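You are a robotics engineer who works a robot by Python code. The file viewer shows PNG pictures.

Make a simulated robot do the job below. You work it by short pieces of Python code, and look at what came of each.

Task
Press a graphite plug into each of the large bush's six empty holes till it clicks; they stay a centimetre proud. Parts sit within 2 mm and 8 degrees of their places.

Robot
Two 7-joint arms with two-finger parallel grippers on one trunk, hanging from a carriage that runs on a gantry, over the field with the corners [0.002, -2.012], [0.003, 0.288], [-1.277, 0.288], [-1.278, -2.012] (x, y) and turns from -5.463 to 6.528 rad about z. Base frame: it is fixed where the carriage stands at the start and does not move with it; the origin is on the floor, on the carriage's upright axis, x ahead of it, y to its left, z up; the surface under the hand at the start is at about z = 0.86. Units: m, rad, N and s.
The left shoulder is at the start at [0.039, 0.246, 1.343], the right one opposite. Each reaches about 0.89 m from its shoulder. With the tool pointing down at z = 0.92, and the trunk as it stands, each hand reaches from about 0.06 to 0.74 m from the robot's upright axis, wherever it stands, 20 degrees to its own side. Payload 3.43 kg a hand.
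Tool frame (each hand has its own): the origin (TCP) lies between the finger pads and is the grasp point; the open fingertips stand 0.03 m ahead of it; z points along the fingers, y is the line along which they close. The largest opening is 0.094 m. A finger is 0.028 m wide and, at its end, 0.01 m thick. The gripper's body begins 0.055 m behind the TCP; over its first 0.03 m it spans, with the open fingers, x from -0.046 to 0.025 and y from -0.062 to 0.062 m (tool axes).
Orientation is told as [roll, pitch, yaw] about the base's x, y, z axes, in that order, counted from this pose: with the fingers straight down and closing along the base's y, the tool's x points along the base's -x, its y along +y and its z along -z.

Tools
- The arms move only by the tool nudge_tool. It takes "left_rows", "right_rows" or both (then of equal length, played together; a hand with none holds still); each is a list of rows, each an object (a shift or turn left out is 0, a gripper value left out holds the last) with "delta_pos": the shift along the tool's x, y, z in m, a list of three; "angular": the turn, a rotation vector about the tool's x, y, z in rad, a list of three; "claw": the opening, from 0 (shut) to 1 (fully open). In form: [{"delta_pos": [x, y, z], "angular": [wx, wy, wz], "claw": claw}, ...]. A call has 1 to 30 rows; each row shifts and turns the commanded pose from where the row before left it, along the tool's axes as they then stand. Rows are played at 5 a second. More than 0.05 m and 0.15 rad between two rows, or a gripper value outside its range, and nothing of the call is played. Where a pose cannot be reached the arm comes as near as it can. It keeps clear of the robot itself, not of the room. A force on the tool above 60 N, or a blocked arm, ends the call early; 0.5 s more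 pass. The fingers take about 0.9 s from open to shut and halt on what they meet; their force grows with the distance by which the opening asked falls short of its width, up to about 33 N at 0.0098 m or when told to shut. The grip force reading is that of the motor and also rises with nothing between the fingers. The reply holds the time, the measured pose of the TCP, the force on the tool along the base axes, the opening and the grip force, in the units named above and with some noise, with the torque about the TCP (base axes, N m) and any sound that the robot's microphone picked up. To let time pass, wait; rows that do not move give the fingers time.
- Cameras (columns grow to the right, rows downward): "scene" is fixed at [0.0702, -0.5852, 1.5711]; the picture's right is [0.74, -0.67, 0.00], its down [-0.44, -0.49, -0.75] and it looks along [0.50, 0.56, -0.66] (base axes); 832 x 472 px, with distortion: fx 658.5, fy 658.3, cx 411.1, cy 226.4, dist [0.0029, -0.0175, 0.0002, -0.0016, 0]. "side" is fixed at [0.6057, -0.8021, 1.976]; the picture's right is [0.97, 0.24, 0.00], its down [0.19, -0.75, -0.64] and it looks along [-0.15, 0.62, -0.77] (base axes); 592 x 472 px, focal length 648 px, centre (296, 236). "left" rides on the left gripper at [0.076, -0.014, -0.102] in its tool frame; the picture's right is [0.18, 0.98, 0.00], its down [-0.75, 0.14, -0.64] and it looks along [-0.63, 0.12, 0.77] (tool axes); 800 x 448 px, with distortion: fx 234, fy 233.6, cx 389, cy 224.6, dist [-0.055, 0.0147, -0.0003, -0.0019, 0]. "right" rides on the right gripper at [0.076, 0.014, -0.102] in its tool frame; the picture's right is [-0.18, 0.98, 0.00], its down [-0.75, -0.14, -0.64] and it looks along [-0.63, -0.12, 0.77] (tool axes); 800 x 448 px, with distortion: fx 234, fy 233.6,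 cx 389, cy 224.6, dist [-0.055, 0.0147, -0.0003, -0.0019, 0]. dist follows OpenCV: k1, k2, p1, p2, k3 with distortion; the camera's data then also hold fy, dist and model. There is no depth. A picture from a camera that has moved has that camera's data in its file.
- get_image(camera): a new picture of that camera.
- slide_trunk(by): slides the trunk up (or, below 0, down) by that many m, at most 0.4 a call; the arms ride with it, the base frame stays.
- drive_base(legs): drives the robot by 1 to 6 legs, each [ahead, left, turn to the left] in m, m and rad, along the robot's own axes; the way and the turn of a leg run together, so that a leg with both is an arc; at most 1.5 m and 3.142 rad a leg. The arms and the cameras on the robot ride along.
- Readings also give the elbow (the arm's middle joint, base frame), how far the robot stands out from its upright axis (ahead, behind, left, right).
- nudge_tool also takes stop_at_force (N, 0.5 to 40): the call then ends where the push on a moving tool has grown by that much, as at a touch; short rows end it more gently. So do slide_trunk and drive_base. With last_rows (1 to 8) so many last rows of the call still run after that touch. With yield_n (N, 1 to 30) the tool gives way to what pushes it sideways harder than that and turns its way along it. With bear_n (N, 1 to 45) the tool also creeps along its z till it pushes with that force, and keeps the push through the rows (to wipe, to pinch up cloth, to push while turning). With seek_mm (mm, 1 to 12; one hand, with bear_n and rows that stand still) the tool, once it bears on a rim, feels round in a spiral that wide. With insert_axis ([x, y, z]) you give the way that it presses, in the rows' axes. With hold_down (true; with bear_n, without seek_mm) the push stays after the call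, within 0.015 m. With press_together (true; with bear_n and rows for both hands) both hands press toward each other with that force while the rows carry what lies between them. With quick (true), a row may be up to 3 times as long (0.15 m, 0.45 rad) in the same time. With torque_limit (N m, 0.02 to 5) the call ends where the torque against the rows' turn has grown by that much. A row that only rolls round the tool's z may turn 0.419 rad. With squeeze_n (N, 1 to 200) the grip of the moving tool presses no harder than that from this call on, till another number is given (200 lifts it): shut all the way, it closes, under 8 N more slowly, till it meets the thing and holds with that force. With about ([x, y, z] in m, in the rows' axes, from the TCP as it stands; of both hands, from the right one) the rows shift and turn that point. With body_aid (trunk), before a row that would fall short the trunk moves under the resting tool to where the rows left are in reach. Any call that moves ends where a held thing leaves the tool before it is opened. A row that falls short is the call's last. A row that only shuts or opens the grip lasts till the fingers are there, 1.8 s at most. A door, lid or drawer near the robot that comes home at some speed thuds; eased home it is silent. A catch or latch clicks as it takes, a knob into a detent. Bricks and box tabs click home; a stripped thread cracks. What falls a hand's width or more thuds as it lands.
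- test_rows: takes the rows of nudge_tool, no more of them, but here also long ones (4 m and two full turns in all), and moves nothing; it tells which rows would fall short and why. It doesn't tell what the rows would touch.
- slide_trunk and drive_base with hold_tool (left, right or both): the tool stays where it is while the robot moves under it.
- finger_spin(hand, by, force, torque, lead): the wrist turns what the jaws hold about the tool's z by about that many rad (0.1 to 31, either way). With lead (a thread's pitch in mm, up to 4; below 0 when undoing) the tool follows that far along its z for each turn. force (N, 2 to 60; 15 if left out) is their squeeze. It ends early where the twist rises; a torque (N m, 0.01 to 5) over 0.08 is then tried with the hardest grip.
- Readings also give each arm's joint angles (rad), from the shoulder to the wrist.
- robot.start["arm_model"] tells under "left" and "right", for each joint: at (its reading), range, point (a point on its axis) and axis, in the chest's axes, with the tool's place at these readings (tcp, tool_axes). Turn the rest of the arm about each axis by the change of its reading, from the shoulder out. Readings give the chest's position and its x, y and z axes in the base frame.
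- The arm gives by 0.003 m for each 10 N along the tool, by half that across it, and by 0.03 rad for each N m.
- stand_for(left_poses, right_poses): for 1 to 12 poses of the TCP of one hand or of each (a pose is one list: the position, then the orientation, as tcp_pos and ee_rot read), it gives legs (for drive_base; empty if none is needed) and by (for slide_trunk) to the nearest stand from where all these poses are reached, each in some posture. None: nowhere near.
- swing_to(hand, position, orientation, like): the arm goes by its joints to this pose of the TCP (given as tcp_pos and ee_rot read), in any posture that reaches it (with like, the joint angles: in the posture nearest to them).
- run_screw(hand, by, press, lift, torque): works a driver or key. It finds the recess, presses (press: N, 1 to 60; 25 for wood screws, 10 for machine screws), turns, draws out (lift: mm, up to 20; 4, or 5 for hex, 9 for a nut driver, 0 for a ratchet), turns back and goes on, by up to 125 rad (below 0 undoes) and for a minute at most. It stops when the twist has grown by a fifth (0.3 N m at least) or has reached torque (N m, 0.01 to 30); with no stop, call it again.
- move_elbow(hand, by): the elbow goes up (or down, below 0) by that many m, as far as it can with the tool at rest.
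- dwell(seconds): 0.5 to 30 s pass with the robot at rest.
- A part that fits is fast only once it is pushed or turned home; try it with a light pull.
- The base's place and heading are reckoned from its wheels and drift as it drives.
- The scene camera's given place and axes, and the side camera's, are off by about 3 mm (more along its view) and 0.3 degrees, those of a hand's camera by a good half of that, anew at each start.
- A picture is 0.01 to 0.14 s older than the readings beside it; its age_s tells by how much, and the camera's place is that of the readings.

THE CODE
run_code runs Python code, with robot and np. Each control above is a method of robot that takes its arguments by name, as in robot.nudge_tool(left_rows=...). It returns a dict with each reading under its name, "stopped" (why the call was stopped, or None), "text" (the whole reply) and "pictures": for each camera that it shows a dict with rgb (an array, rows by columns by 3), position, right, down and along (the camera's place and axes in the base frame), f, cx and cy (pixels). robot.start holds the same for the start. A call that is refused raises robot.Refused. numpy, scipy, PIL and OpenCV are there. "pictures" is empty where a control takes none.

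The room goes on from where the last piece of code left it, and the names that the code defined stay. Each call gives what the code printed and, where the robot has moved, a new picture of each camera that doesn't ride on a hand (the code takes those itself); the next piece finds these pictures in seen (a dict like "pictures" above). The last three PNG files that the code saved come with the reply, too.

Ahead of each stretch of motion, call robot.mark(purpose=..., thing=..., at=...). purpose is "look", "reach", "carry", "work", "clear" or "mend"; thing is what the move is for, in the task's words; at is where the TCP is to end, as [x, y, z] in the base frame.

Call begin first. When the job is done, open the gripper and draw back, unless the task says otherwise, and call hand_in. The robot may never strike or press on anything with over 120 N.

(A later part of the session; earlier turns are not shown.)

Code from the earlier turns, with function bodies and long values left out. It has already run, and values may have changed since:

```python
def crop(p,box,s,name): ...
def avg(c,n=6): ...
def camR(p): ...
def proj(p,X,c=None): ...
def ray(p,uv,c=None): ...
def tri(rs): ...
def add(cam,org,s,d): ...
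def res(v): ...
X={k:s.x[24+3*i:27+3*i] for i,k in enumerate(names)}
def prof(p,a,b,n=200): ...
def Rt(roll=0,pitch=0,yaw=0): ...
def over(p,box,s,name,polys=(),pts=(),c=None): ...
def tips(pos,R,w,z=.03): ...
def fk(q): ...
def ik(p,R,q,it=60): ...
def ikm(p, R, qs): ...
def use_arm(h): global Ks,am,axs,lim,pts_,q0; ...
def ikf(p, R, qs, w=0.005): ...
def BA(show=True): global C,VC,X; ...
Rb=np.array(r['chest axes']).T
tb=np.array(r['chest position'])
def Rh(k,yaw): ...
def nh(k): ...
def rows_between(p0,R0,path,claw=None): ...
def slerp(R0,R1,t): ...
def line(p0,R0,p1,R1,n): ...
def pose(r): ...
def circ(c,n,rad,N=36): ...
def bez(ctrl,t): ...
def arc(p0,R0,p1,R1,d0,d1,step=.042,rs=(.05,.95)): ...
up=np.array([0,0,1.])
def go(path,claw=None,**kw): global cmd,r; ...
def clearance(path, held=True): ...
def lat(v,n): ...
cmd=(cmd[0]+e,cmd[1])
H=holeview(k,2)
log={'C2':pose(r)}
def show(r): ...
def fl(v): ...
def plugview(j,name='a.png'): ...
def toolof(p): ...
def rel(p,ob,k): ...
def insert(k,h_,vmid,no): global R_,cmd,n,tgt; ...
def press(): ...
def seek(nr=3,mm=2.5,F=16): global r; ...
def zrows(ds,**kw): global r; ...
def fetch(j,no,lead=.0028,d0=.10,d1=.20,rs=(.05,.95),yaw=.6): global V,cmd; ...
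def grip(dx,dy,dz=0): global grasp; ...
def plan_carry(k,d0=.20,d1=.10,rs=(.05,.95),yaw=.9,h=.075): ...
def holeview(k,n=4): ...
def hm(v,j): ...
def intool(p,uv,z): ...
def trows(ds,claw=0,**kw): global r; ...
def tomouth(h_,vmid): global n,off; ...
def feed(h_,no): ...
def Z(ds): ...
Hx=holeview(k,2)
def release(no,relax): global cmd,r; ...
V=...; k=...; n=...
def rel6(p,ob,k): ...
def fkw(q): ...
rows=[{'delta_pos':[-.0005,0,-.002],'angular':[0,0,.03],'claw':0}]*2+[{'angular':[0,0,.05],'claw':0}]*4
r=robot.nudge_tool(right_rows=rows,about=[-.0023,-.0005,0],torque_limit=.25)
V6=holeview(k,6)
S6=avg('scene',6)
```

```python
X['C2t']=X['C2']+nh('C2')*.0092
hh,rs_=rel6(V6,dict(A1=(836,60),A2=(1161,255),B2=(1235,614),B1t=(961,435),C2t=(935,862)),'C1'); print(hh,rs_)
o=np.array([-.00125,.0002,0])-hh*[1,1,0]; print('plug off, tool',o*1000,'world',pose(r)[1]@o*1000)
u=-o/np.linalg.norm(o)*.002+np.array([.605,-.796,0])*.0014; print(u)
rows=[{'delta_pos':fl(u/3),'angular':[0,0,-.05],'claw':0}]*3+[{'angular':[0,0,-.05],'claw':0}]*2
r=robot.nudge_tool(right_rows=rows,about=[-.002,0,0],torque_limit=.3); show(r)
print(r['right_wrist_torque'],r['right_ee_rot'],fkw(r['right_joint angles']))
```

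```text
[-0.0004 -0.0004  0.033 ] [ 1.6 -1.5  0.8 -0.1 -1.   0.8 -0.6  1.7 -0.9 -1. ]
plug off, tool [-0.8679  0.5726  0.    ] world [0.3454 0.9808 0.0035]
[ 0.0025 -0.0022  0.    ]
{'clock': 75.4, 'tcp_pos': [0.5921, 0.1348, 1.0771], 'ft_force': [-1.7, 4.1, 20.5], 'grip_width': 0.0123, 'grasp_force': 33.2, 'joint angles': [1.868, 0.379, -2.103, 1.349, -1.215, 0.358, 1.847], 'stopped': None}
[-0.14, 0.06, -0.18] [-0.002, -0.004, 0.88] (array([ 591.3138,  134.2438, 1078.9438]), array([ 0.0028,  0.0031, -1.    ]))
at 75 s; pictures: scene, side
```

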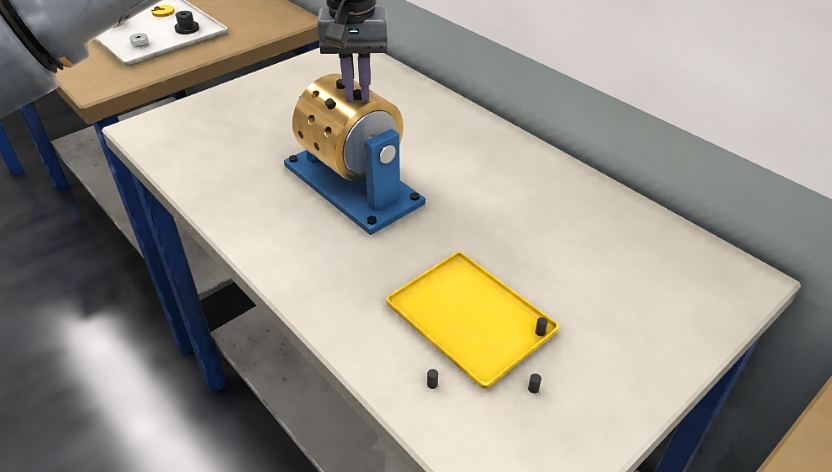

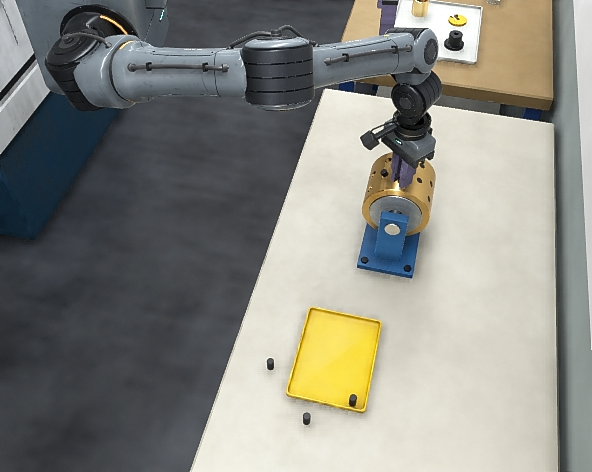

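```python
V7=holeview(k,6)
S7=avg('scene',6); D7=avg('side',6)
over(S7,(330,60,385,115),16,'a.png',[circ(X[j]+nh(j)*.01,nh(j),.007) for j in ['C1','C2']],c=VC['scene'])
crop(D7,(380,150,425,200),18,'c.png')
print(r['text'])
```

```text
clock: 75.4
left_tcp_pos: [0.4956, 0.4312, 1.2435]
left_ee_rot: [0.001, -0.001, 0.197]
left_ft_force: [0.0, 0.4, 0.7]
left_wrist_torque: [0.0, 0.0, 0.02]
left_grip_width: 0.0939
left_grasp_force: 0.1
left_joint angles: [2.138, 0.316, -1.974, 1.414, -1.457, 0.56, 2.59]
left_elbow: [0.2405, 0.5804, 1.5068]
right_tcp_pos: [0.5921, 0.1348, 1.0771]
right_ee_rot: [-0.002, -0.004, 0.88]
right_ft_force: [-1.7, 4.1, 20.5]
right_wrist_torque: [-0.14, 0.06, -0.18]
right_grip_width: 0.0123
right_grasp_force: 33.2
right_joint angles: [1.868, 0.379, -2.103, 1.349, -1.215, 0.358, 1.847]
right_elbow: [0.3991, -0.074, 1.4223]
right joints allow a turn about the tool's z of: [1.222, -5.061]
trunk travel left (down, up): [-0.496, 0.285]
robot x, y, heading: [-0.0179, 0.2016, 0.192]
stands out: [0.637, 0.094, 0.405, 0.43]
chest position: [-0.0153, 0.1991, 1.342]
chest axes: [[0.981, 0.1941, 0.0012], [-0.1941, 0.981, 0.0001], [-0.0011, -0.0003, 1.0]]
at 75 s; pictures: b.png, a.png, c.png
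```

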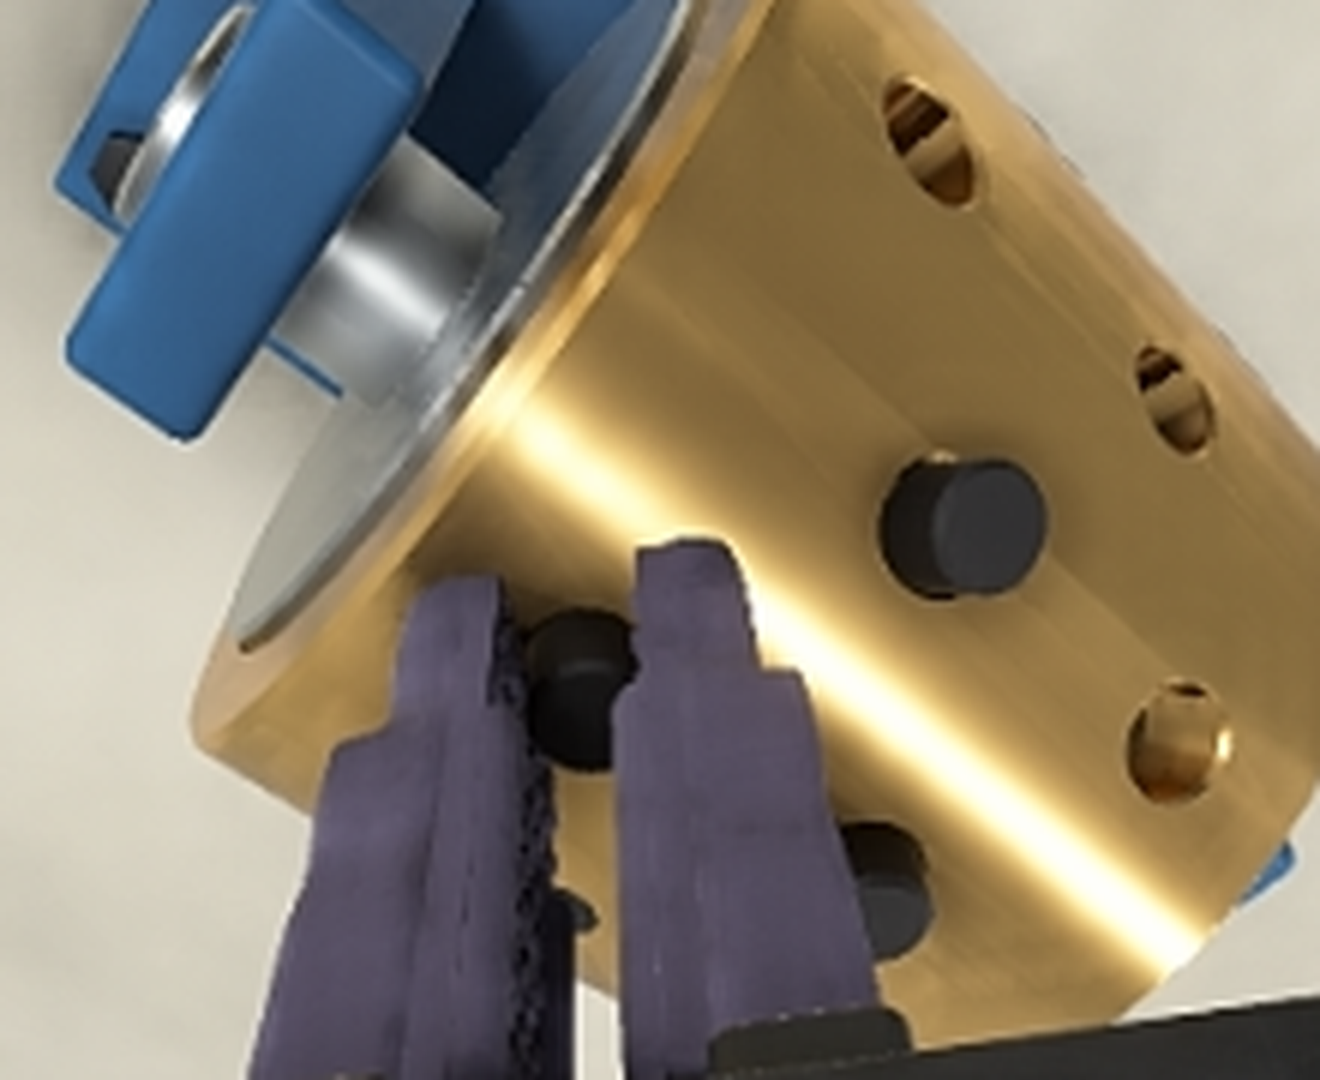

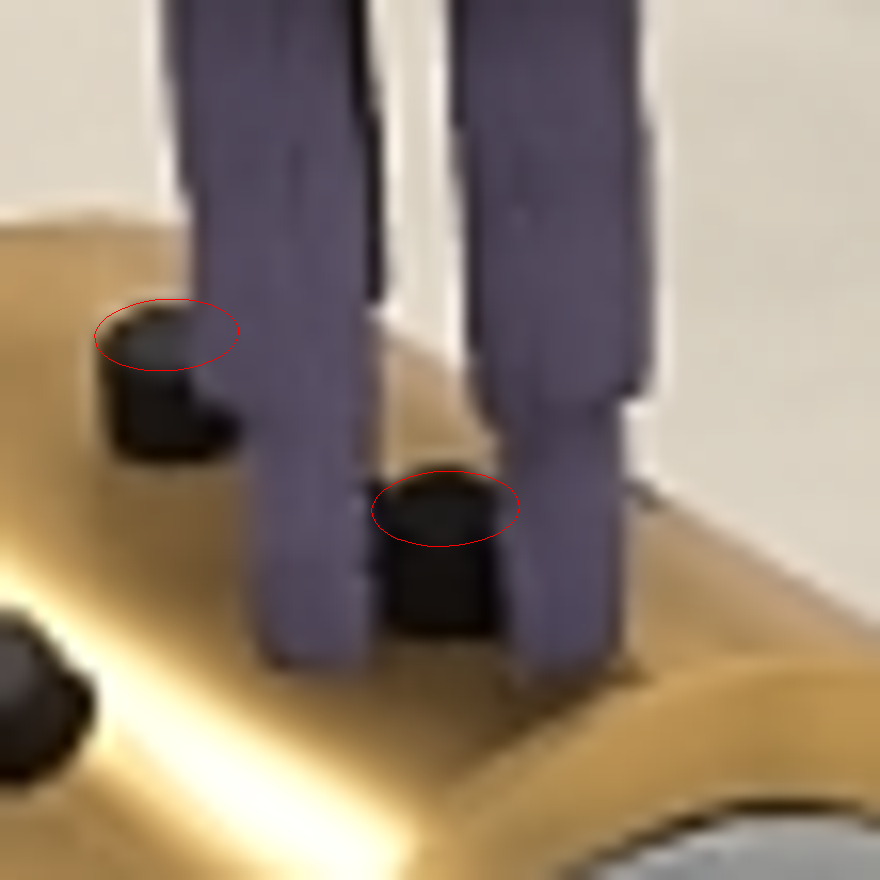

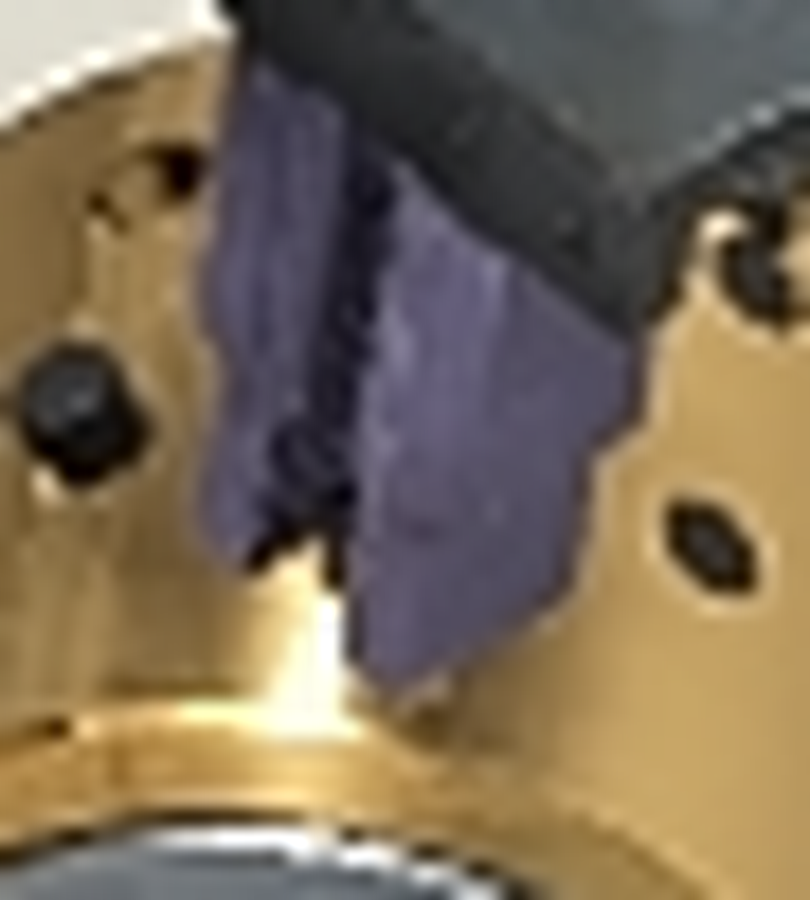

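```python
f=trows([[-.002,.0004,-.005],[-.002,.0003,-.0045],[0,0,0]],claw=0) if False else None
r=robot.nudge_tool(right_rows=[{'delta_pos':[-.002,.0004,-.005],'claw':0},{'delta_pos':[-.002,.0003,-.0045],'claw':0},{'claw':.22}]); show(r); print(r['right_wrist_torque'],fkw(r['right_joint angles']),r['chest position'])
V8=avg('right',3); crop(V8,(340,140,450,230),10,'a.png')
if 'heard' not in r:
    r=robot.nudge_tool(right_rows=[{'delta_pos':[0,0,-.003],'claw':.22}]); show(r); print(fkw(r['right_joint angles']),r['chest position'])
    V9=avg('right',3); crop(V9,(340,140,450,230),10,'b.png')
    over(avg('scene',4),(330,60,385,115),16,'c.png',[circ(X[j]+nh(j)*.01,nh(j),.007) for j in ['C1','C2']],c=VC['scene'])
```

```text
{'clock': 76.4, 'tcp_pos': [0.5907, 0.1353, 1.0779], 'ft_force': [0.2, -0.8, -0.3], 'grip_width': 0.0207, 'grasp_force': 0.1, 'joint angles': [1.868, 0.374, -2.101, 1.344, -1.218, 0.358, 1.838], 'stopped': None}
[-0.01, 0.0, 0.04] (array([ 591.9466,  135.8694, 1079.9605]), array([ 0.0046,  0.0018, -1.    ])) [-0.0157, 0.1988, 1.3422]
{'clock': 76.9, 'tcp_pos': [0.5903, 0.1352, 1.0807], 'ft_force': [0.0, -0.1, 0.8], 'grip_width': 0.0207, 'grasp_force': 0.0, 'joint angles': [1.871, 0.375, -2.101, 1.342, -1.222, 0.361, 1.834], 'stopped': None}
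(array([ 592.5985,  134.6698, 1081.8481]), array([ 0.0041,  0.0008, -1.    ])) [-0.0157, 0.1988, 1.3422]
at 77 s; pictures: scene, side, a.png, b.png, c.png
```

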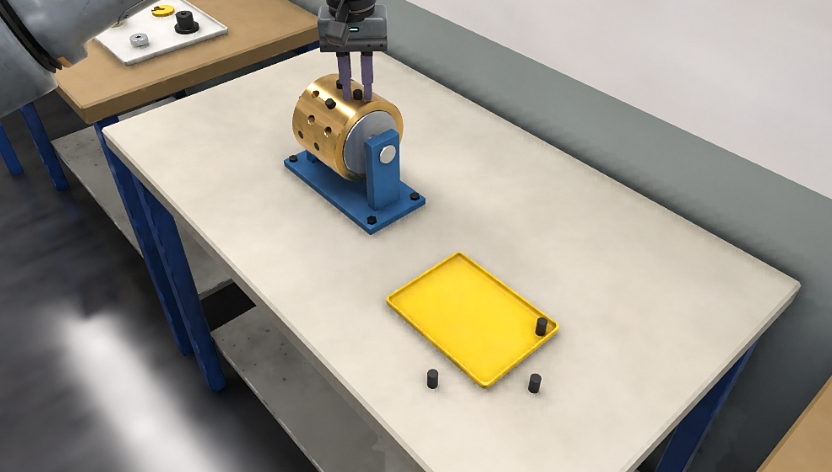

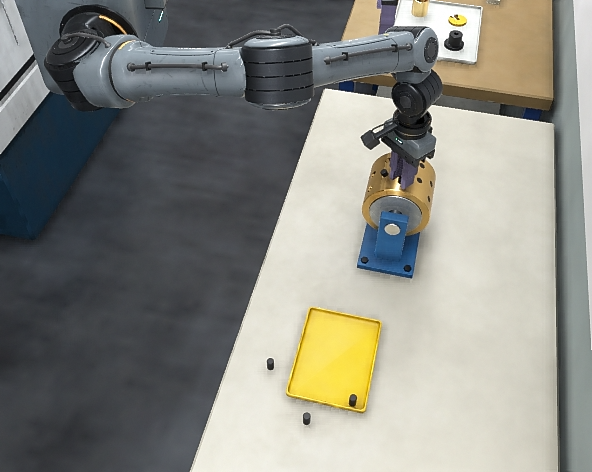

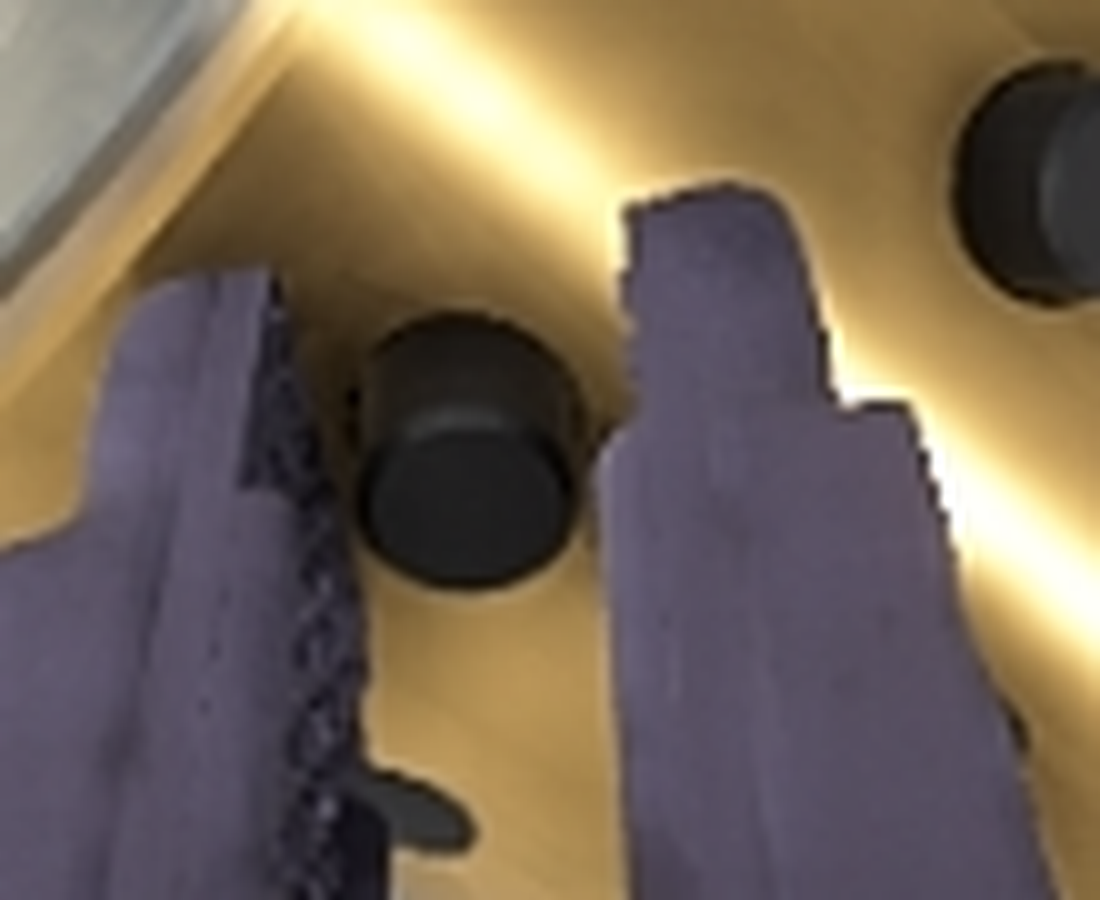

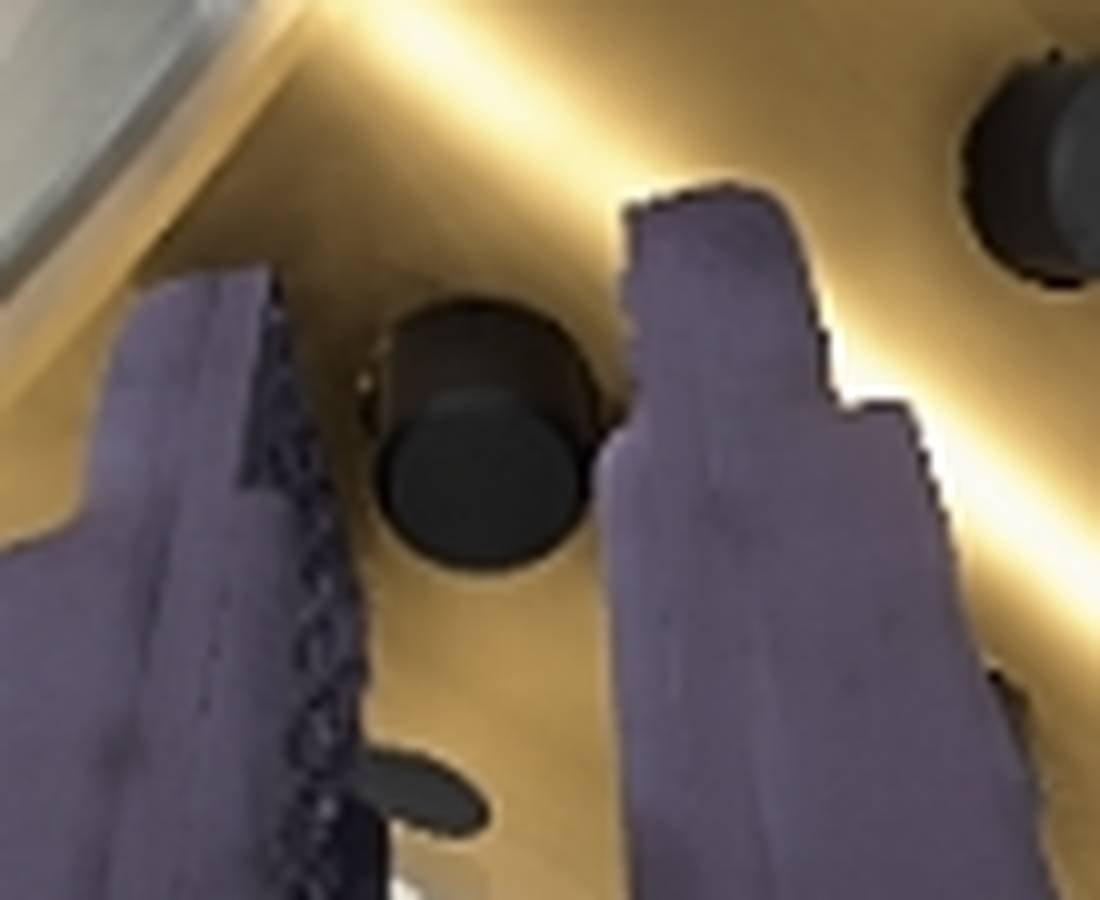

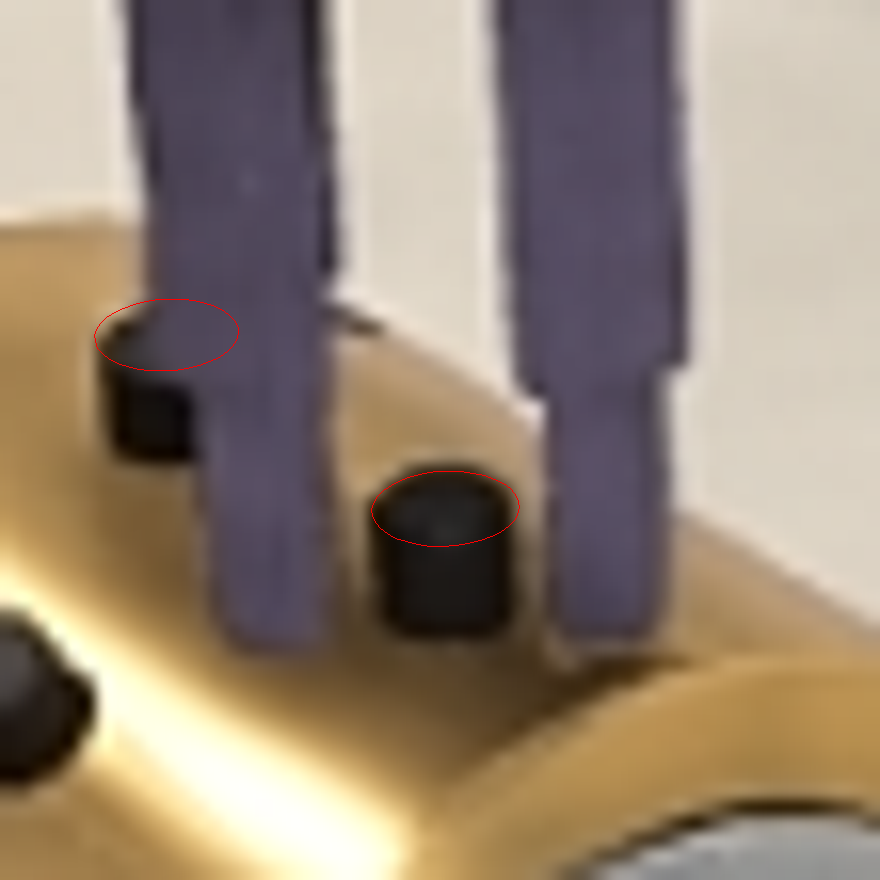

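```python
r=robot.nudge_tool(right_rows=[{'claw':0}]); show(r)
if r['right_grip_width']>.011:
    f=trows([[.0005,0,.0025],[.0005,0,.0025],[.0004,0,.002],[0,0,.001]]); print(r['right_wrist_torque'])
```

```text
{'clock': 77.9, 'tcp_pos': [0.5903, 0.1352, 1.0809], 'ft_force': [-0.3, 0.7, 0.5], 'grip_width': 0.0125, 'grasp_force': 33.0, 'joint angles': [1.871, 0.375, -2.101, 1.342, -1.222, 0.361, 1.834], 'stopped': None}
{'clock': 78.9, 'tcp_pos': [0.5926, 0.135, 1.0787], 'ft_force': [-0.7, -0.5, 14.4], 'grip_width': 0.0125, 'grasp_force': 33.0, 'joint angles': [1.868, 0.38, -2.098, 1.347, -1.218, 0.354, 1.838], 'heard': 'snap', 'stopped': None}
tcp-hole 0.0332 [-0.9446  0.4173  0.    ] push 14.4 Ftool [  0.8   0.2 -14.4]
[-0.02, 0.08, 0.03]
at 79 s; pictures: scene, side
```

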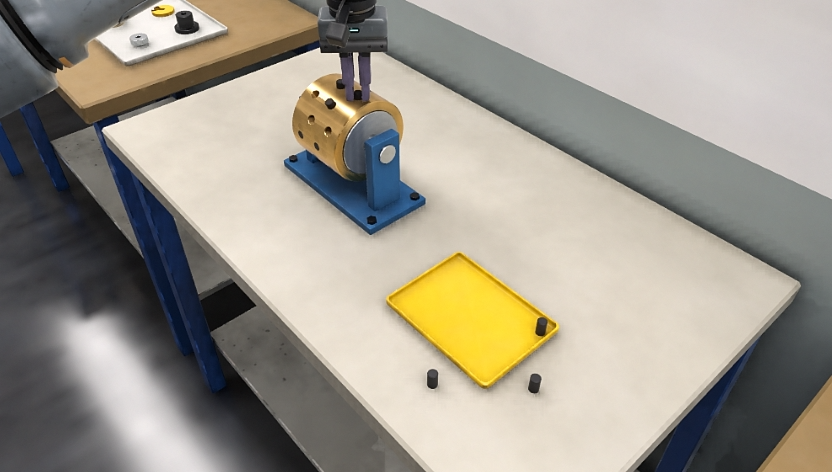

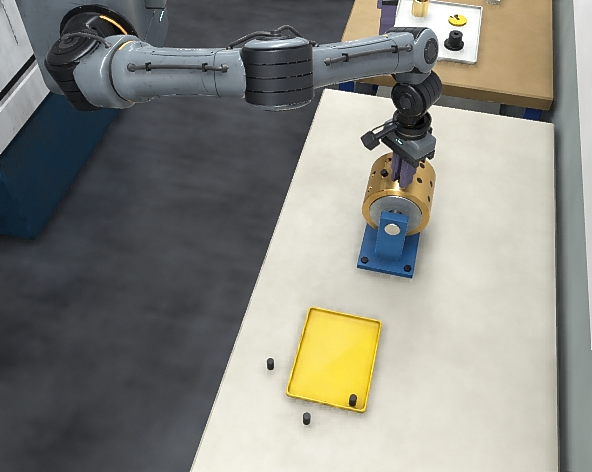

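```python
robot.mark(purpose='work',thing='graphite plug 2',at=fl(pose(r)[0]))
f=trows([[-.0008,0,-.004],[-.0006,0,-.0027],[0,0,-.001],[0,0,0],[0,0,0]]); print(r['right_mean force'])
```

```text
{'clock': 80.0, 'tcp_pos': [0.5925, 0.1351, 1.0787], 'ft_force': [2.1, -0.6, -0.2], 'grip_width': 0.0125, 'grasp_force': 33.1, 'joint angles': [1.866, 0.377, -2.098, 1.342, -1.223, 0.354, 1.834], 'stopped': None}
tcp-hole 0.0332 [-1.0446  0.5173  0.    ] push -0.2 Ftool [-0.9 -2.   0.2]
[2.68, -0.96, -0.44]
at 80 s; pictures: scene, side
```

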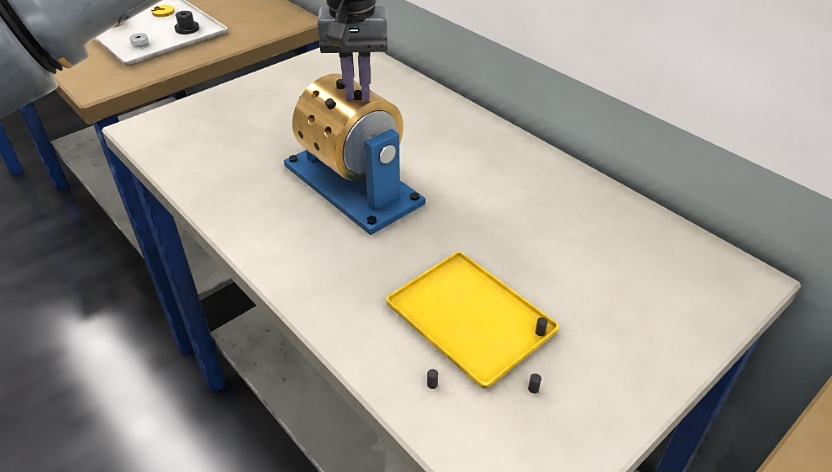

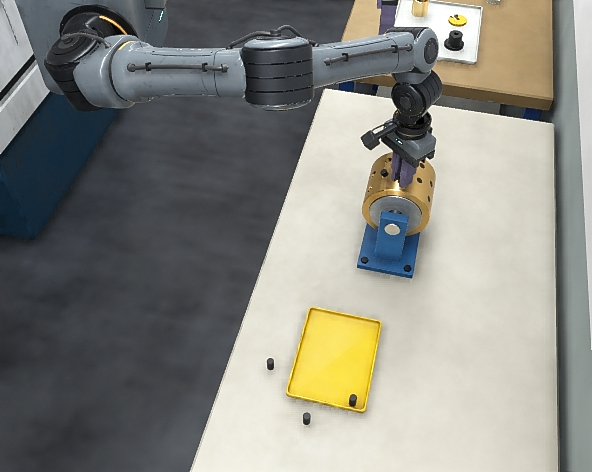

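```python
def fetch(j,no,relax,d0=.10,d1=.20,rs=(.05,.95),yaw=.6):
    global cmd,V
    log[k]=pose(r); cmd=pose(r); g=X[j]+[0,0,.0247]
    path=arc(*cmd,g,Rt(0,0,yaw),n*d0,up*d1 if np.ndim(d1)==0 else d1,rs=rs); cl=clearance(path,False); print(cl)
    t=robot.test_rows(right_rows=rows_between(*cmd,path))['text']; print(t)
    if 'every row' in t and cl[1:].min()>18 and release(no-1,relax):
        path=arc(*cmd,g,Rt(0,0,yaw),n*d0,up*d1 if np.ndim(d1)==0 else d1,rs=rs)
        robot.mark(purpose='reach',thing='graphite plug %d'%no,at=fl(g))
        go(path,.32)
        V=plugview(j); print('cam-derived',(toolof(V)[0]-g)*1000,'fk',fkw(r['right_joint angles'])[0]+[0,0,(r['chest position'][2]-tb[2])*1000]-g*1000)
        crop(avg('side',3),(355,140,445,240),9,'b.png')
f=trows([[-.0003,-.0007,-.0011],[0,0,0],[0,0,0]]); print(r['right_mean force'])
if 'heard' not in r and r['right_mean force'][2]<-1.3:
    _rel=release
    release=lambda no,relax:_rel(2,relax)
    fetch('p4',4,.0011)
    release=_rel
```

```text
{'clock': 80.7, 'tcp_pos': [0.5926, 0.1351, 1.0787], 'ft_force': [1.3, 0.4, -0.8], 'grip_width': 0.0125, 'grasp_force': 32.7, 'joint angles': [1.866, 0.377, -2.098, 1.34, -1.223, 0.356, 1.833], 'stopped': None}
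tcp-hole 0.0332 [-0.9446  0.5173  0.    ] push -0.8 Ftool [-1.1 -0.8  0.8]
[2.09, 0.0, -0.12]
at 81 s; pictures: scene, side
```

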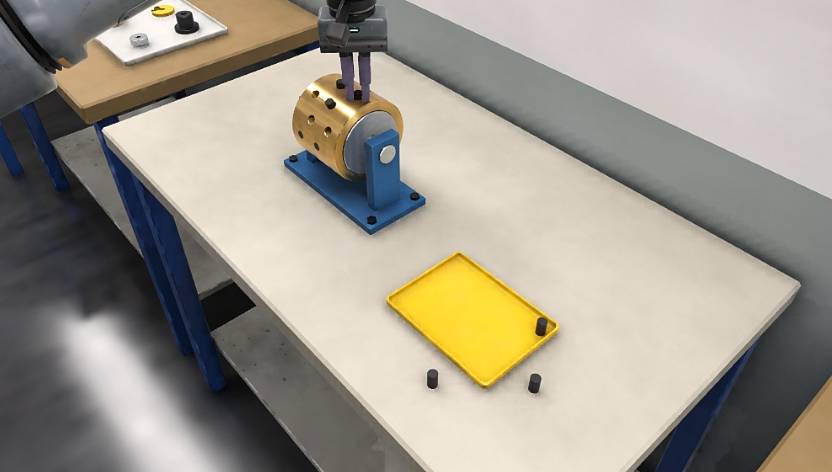

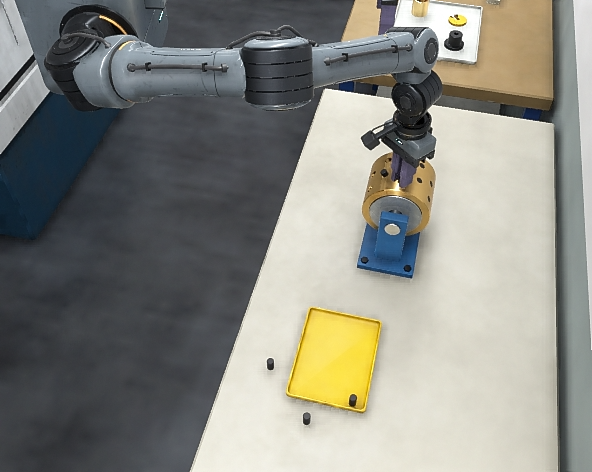

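```python
f=trows([[0,0,-.001],[0,0,0],[0,0,0]]); print(r['right_mean force'])
if 'heard' not in r and r['right_mean force'][2]<-1.3:
    _rel=release
    release=lambda no,relax:_rel(2,relax)
    fetch('p4',4,.0018)
    release=_rel
```

```text
{'clock': 81.4, 'tcp_pos': [0.5932, 0.1348, 1.0832], 'ft_force': [-0.8, -0.6, -0.9], 'grip_width': 0.0125, 'grasp_force': 32.6, 'joint angles': [1.871, 0.377, -2.096, 1.339, -1.229, 0.361, 1.831], 'heard': 'pop', 'stopped': None}
tcp-hole 0.0377 [-0.3446  0.2173  0.    ] push -0.9 Ftool [1.  0.2 0.9]
[0.09, -0.45, -0.49]
at 81 s; pictures: scene, side
```

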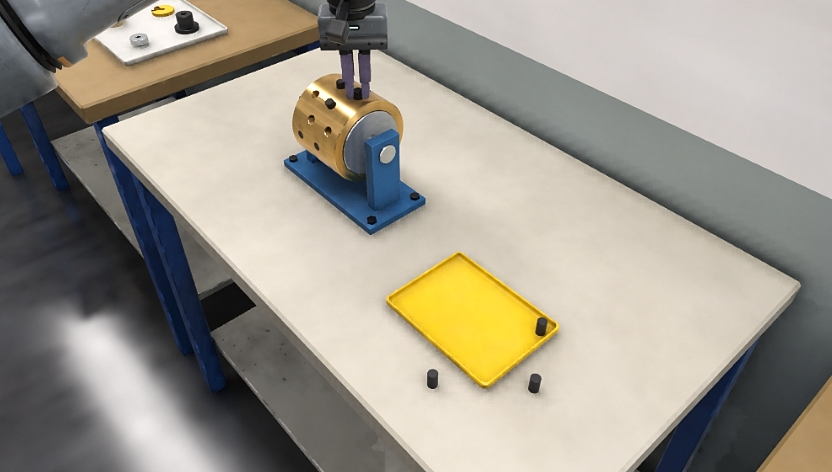

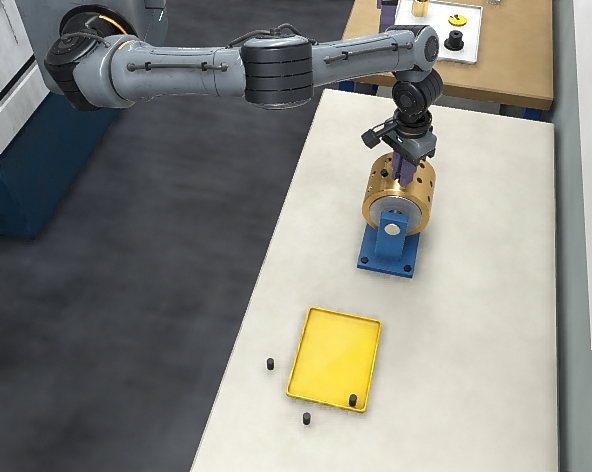

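```python
print(fkw([1.866, 0.377, -2.098, 1.34, -1.223, 0.356, 1.833])[0],fkw(r['right_joint angles'])[0])
robot.mark(purpose='mend',thing='graphite plug 2',at=fl(X[k]+n*.034))
trows(Z([-.0035,-.004,-.001]))
f=trows([[0,0,.004],[0,0,.004],[0,.0003,.004],[.0005,0,.003],[.0005,0,.002],[0,0,.0015]],stop_at_force=28)
print(fkw(r['right_joint angles'])[0])
```

```text
[ 593.0494  133.89   1080.1821] [ 593.1693  133.7942 1083.5351]
{'clock': 82.3, 'tcp_pos': [0.5924, 0.1356, 1.0916], 'ft_force': [0.0, -0.1, -0.3], 'grip_width': 0.0125, 'grasp_force': 32.7, 'joint angles': [1.885, 0.377, -2.091, 1.34, -1.243, 0.37, 1.827], 'stopped': None}
tcp-hole 0.0461 [-1.1446  1.0173  0.    ] push -0.3 Ftool [ 0.1 -0.1  0.3]
{'clock': 84.0, 'tcp_pos': [0.5921, 0.134, 1.08], 'ft_force': [-1.9, -3.2, 15.9], 'grip_width': 0.0125, 'grasp_force': 33.0, 'joint angles': [1.869, 0.374, -2.11, 1.344, -1.21, 0.363, 1.84], 'heard': 'snap', 'stopped': None}
tcp-hole 0.0345 [-1.4446 -0.5827  0.    ] push 15.9 Ftool [  3.7  -0.6 -15.9]
[ 592.1395  134.6606 1078.1859]
at 84 s; pictures: scene, side
```

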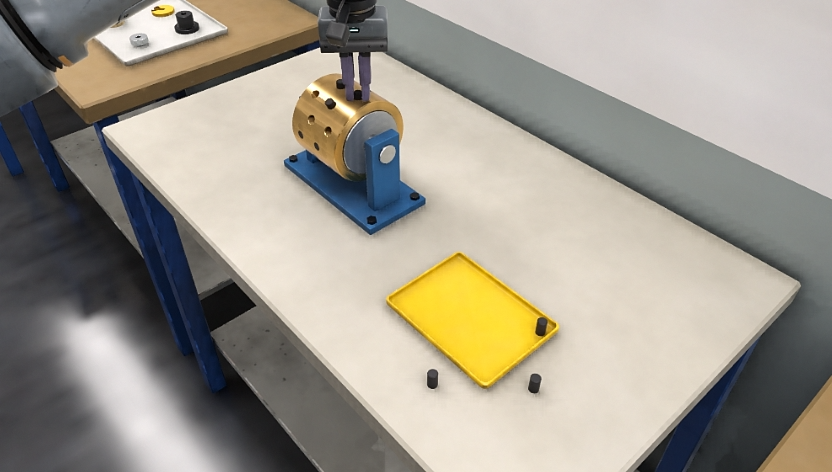

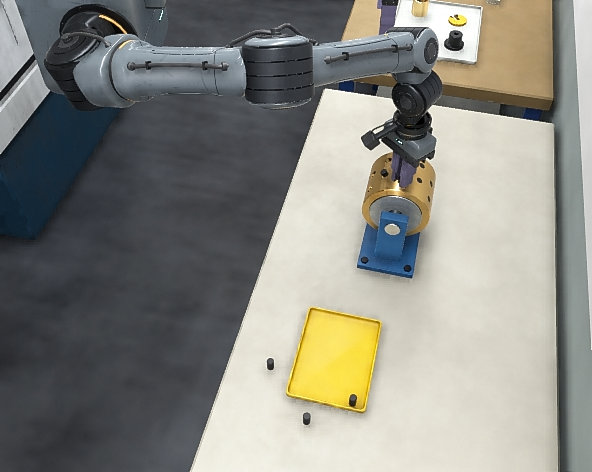

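```python
robot.mark(purpose='work',thing='graphite plug 2',at=fl(pose(r)[0]))
f=trows([[-.0004,-.0002,-.0045],[-.0004,-.0002,-.0037],[0,0,0],[0,0,0]]); print(r['right_mean force'],fkw(r['right_joint angles'])[0])
over(avg('scene',4),(330,60,385,115),16,'c.png',[circ(X[j]+nh(j)*.01,nh(j),.007) for j in ['C1','C2']],c=VC['scene'])
```

```text
{'clock': 84.9, 'tcp_pos': [0.5921, 0.134, 1.08], 'ft_force': [2.1, 0.8, -3.0], 'grip_width': 0.0125, 'grasp_force': 33.0, 'joint angles': [1.871, 0.374, -2.11, 1.342, -1.213, 0.363, 1.838], 'stopped': None}
tcp-hole 0.0345 [-1.4446 -0.5827  0.    ] push -3.0 Ftool [-1.9 -1.1  3. ]
[0.59, -0.13, -2.94] [ 593.0199  133.8375 1079.515 ]
at 85 s; pictures: scene, side, c.png
```

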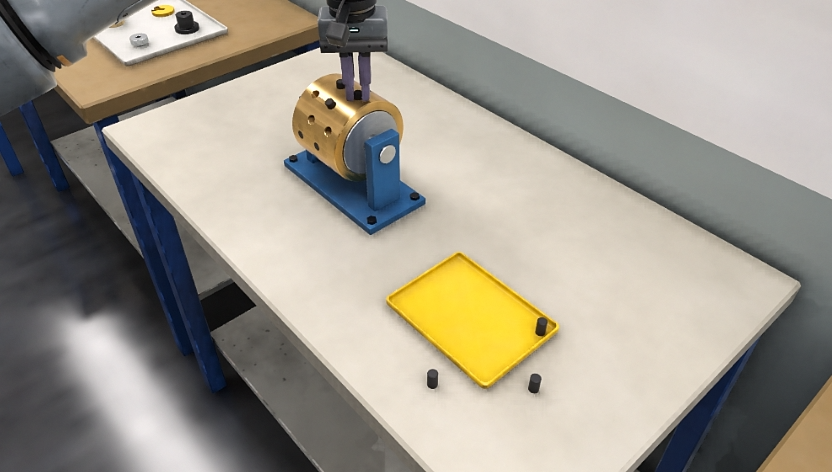

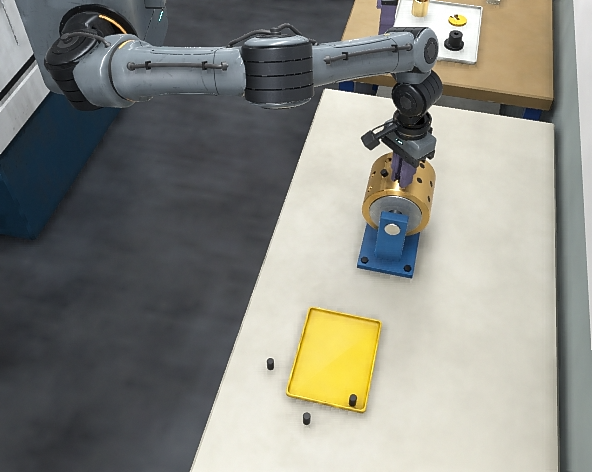

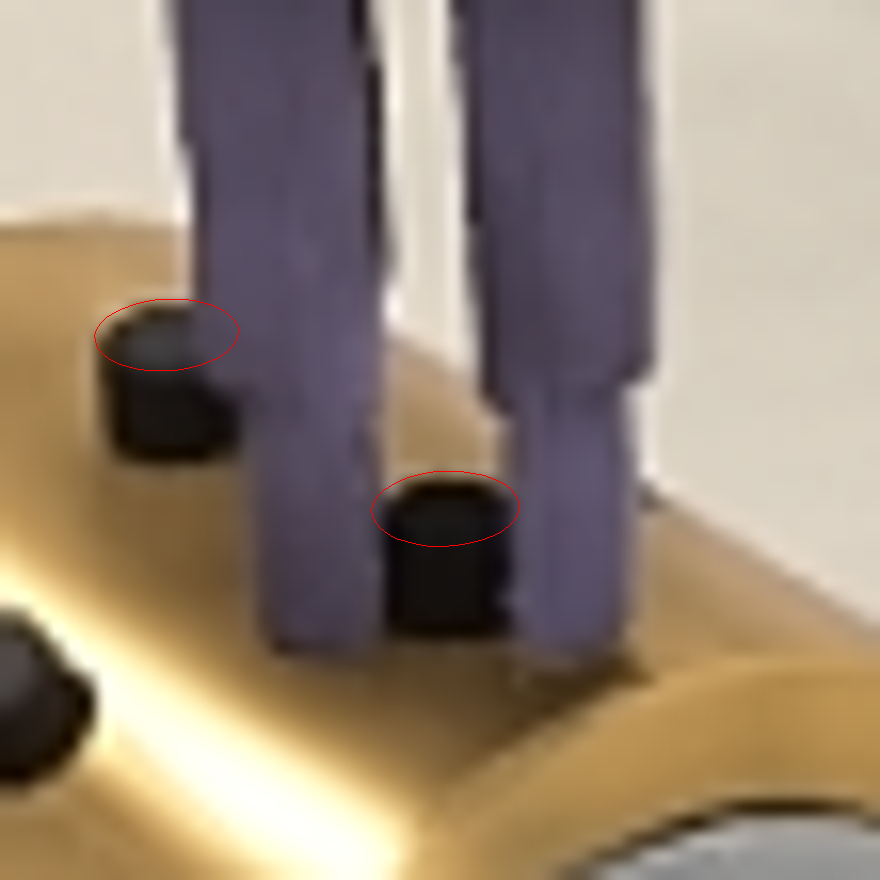

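```python
_rel=release
release=lambda no,relax:_rel(2,relax)
fetch('p4',4,.002)
release=_rel
```

```text
[  9.  29.  39.  55.  85. 113. 138. 164. 183. 198. 214. 229. 243. 248. 249.]
every row is in reach
{'clock': 85.6, 'tcp_pos': [0.5923, 0.1342, 1.0802], 'ft_force': [0.1, 0.4, 0.7], 'grip_width': 0.0309, 'grasp_force': 0.2, 'joint angles': [1.869, 0.365, -2.114, 1.332, -1.218, 0.37, 1.833], 'stopped': None}
{'clock': 89.1, 'tcp_pos': [0.5844, -0.2673, 0.9084], 'ft_force': [0.4, -0.3, 0.7], 'grip_width': 0.0309, 'grasp_force': 0.0, 'joint angles': [1.52, 0.976, -2.173, 1.028, -0.983, 0.291, 1.309], 'stopped': None}
err [ 2.8253  0.5274 -2.4285] [ 0.0011 -0.0016  0.008 ]
cam-derived [ 2.7646  0.5327 -1.0517] fk [ 3.1821  0.6497 -2.0813]
at 89 s; pictures: scene, side, a.png, b.png
```

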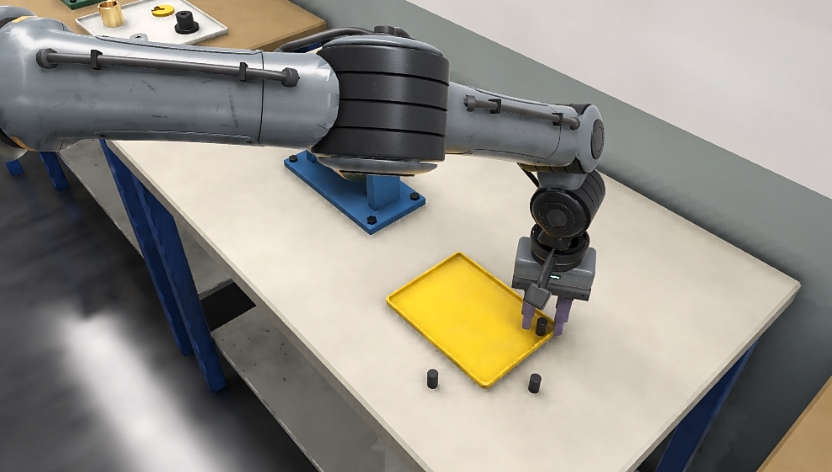

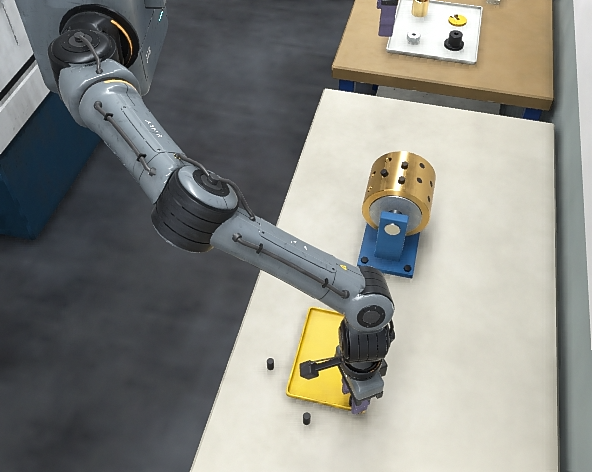

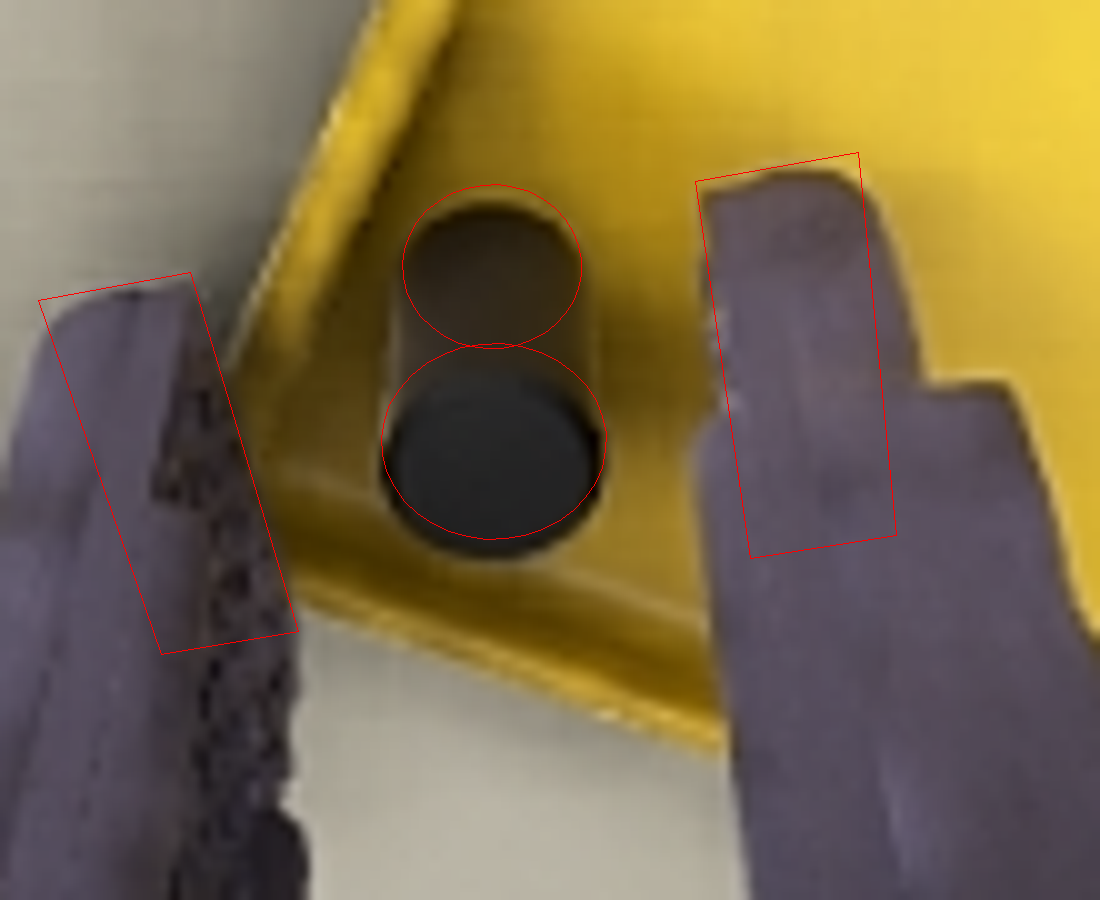

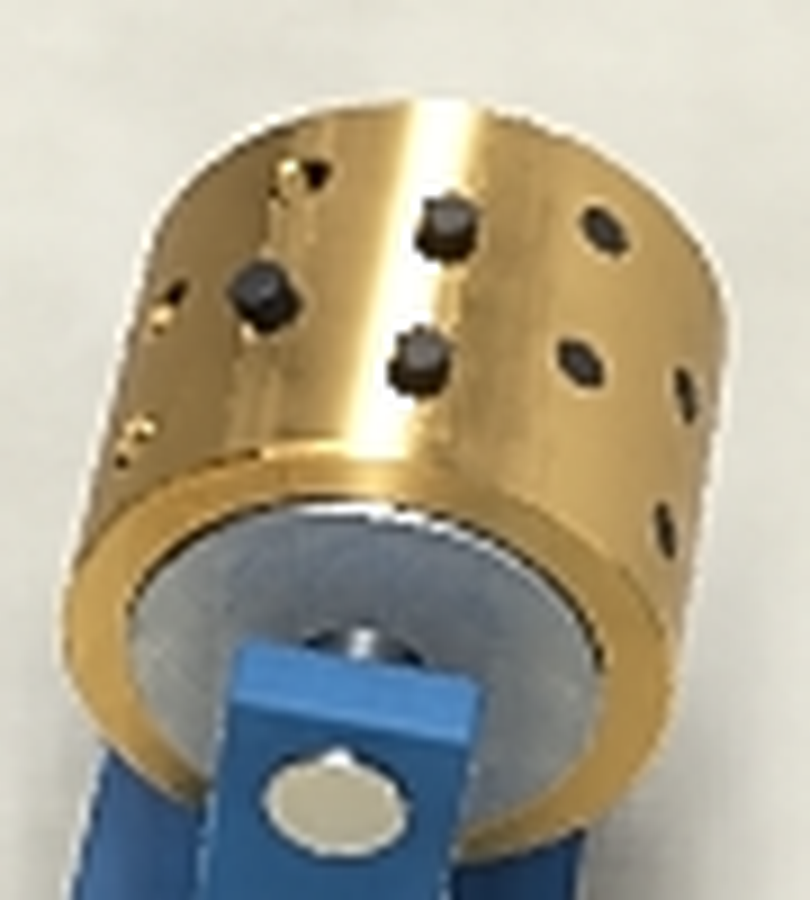

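```python
def fkp(q=None,cz=None):
    q=r['right_joint angles'] if q is None else q; cz=r['chest position'][2] if cz is None else cz
    return fkw(q)[0]+[0,0,(cz-tb[2])*1000]
print('grip1',fkp([1.545, 1.229, -2.157, 1.997, -1.002, -0.246, 1.861],1.347)-X['p1']*1000)
print('grip2',fkp([1.499, 0.705, -2.175, 0.918, -0.995, 0.332, 1.496])-X['p6']*1000)
print('grip3',fkp([1.578, 0.869, -2.194, 1.255, -0.979, 0.183, 1.607])-X['p5']*1000)
k='B2'; cmd=pose(r)
if plan_carry(k,d0=.19) and grip(.0022,.0009,-.0022):
    print('grip4',fkp()-X['p4']*1000); cmd=pose(r)
    path=plan_carry(k,d0=.19)
    robot.mark(purpose='carry',thing='graphite plug 4',at=fl(X[k]+nh(k)*.052))
    go(path,0); H4=holeview(k)
```

```text
grip1 [-0.1415 -0.1826 23.6052]
grip2 [-1.2216 -1.2269 23.8931]
grip3 [-0.4589  0.9712 23.7014]
[248. 240. 222. 202. 183. 168. 151. 124. 103.  78.  61.  49.  52.  48.  31.  18.]
every row is in reach
{'clock': 89.8, 'tcp_pos': [0.5823, -0.2668, 0.9087], 'ft_force': [-0.8, 0.5, -0.4], 'grip_width': 0.0123, 'grasp_force': 32.8, 'joint angles': [1.527, 0.986, -2.171, 1.044, -0.988, 0.283, 1.309], 'stopped': None}
err [ 0.2235  1.0205 -1.8956] [ 0.0011 -0.0016  0.    ]
grip4 [ 1.2583  0.7508 24.6341]
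[247. 239. 222. 202. 183. 169. 151. 124. 104.  79.  61.  49.  52.  48.  31.  18.]
every row is in reach
{'clock': 93.5, 'tcp_pos': [0.5211, 0.1999, 1.102], 'ft_force': [0.5, 0.4, 0.5], 'grip_width': 0.0123, 'grasp_force': 32.7, 'joint angles': [1.937, 0.342, -2.028, 1.906, -1.232, -0.298, 2.405], 'stopped': None}
err [ 0.0433 -0.9208  0.8585] [ 0.0042 -0.0009 -0.0031]
at 93 s; pictures: scene, side, a.png, b.png
```

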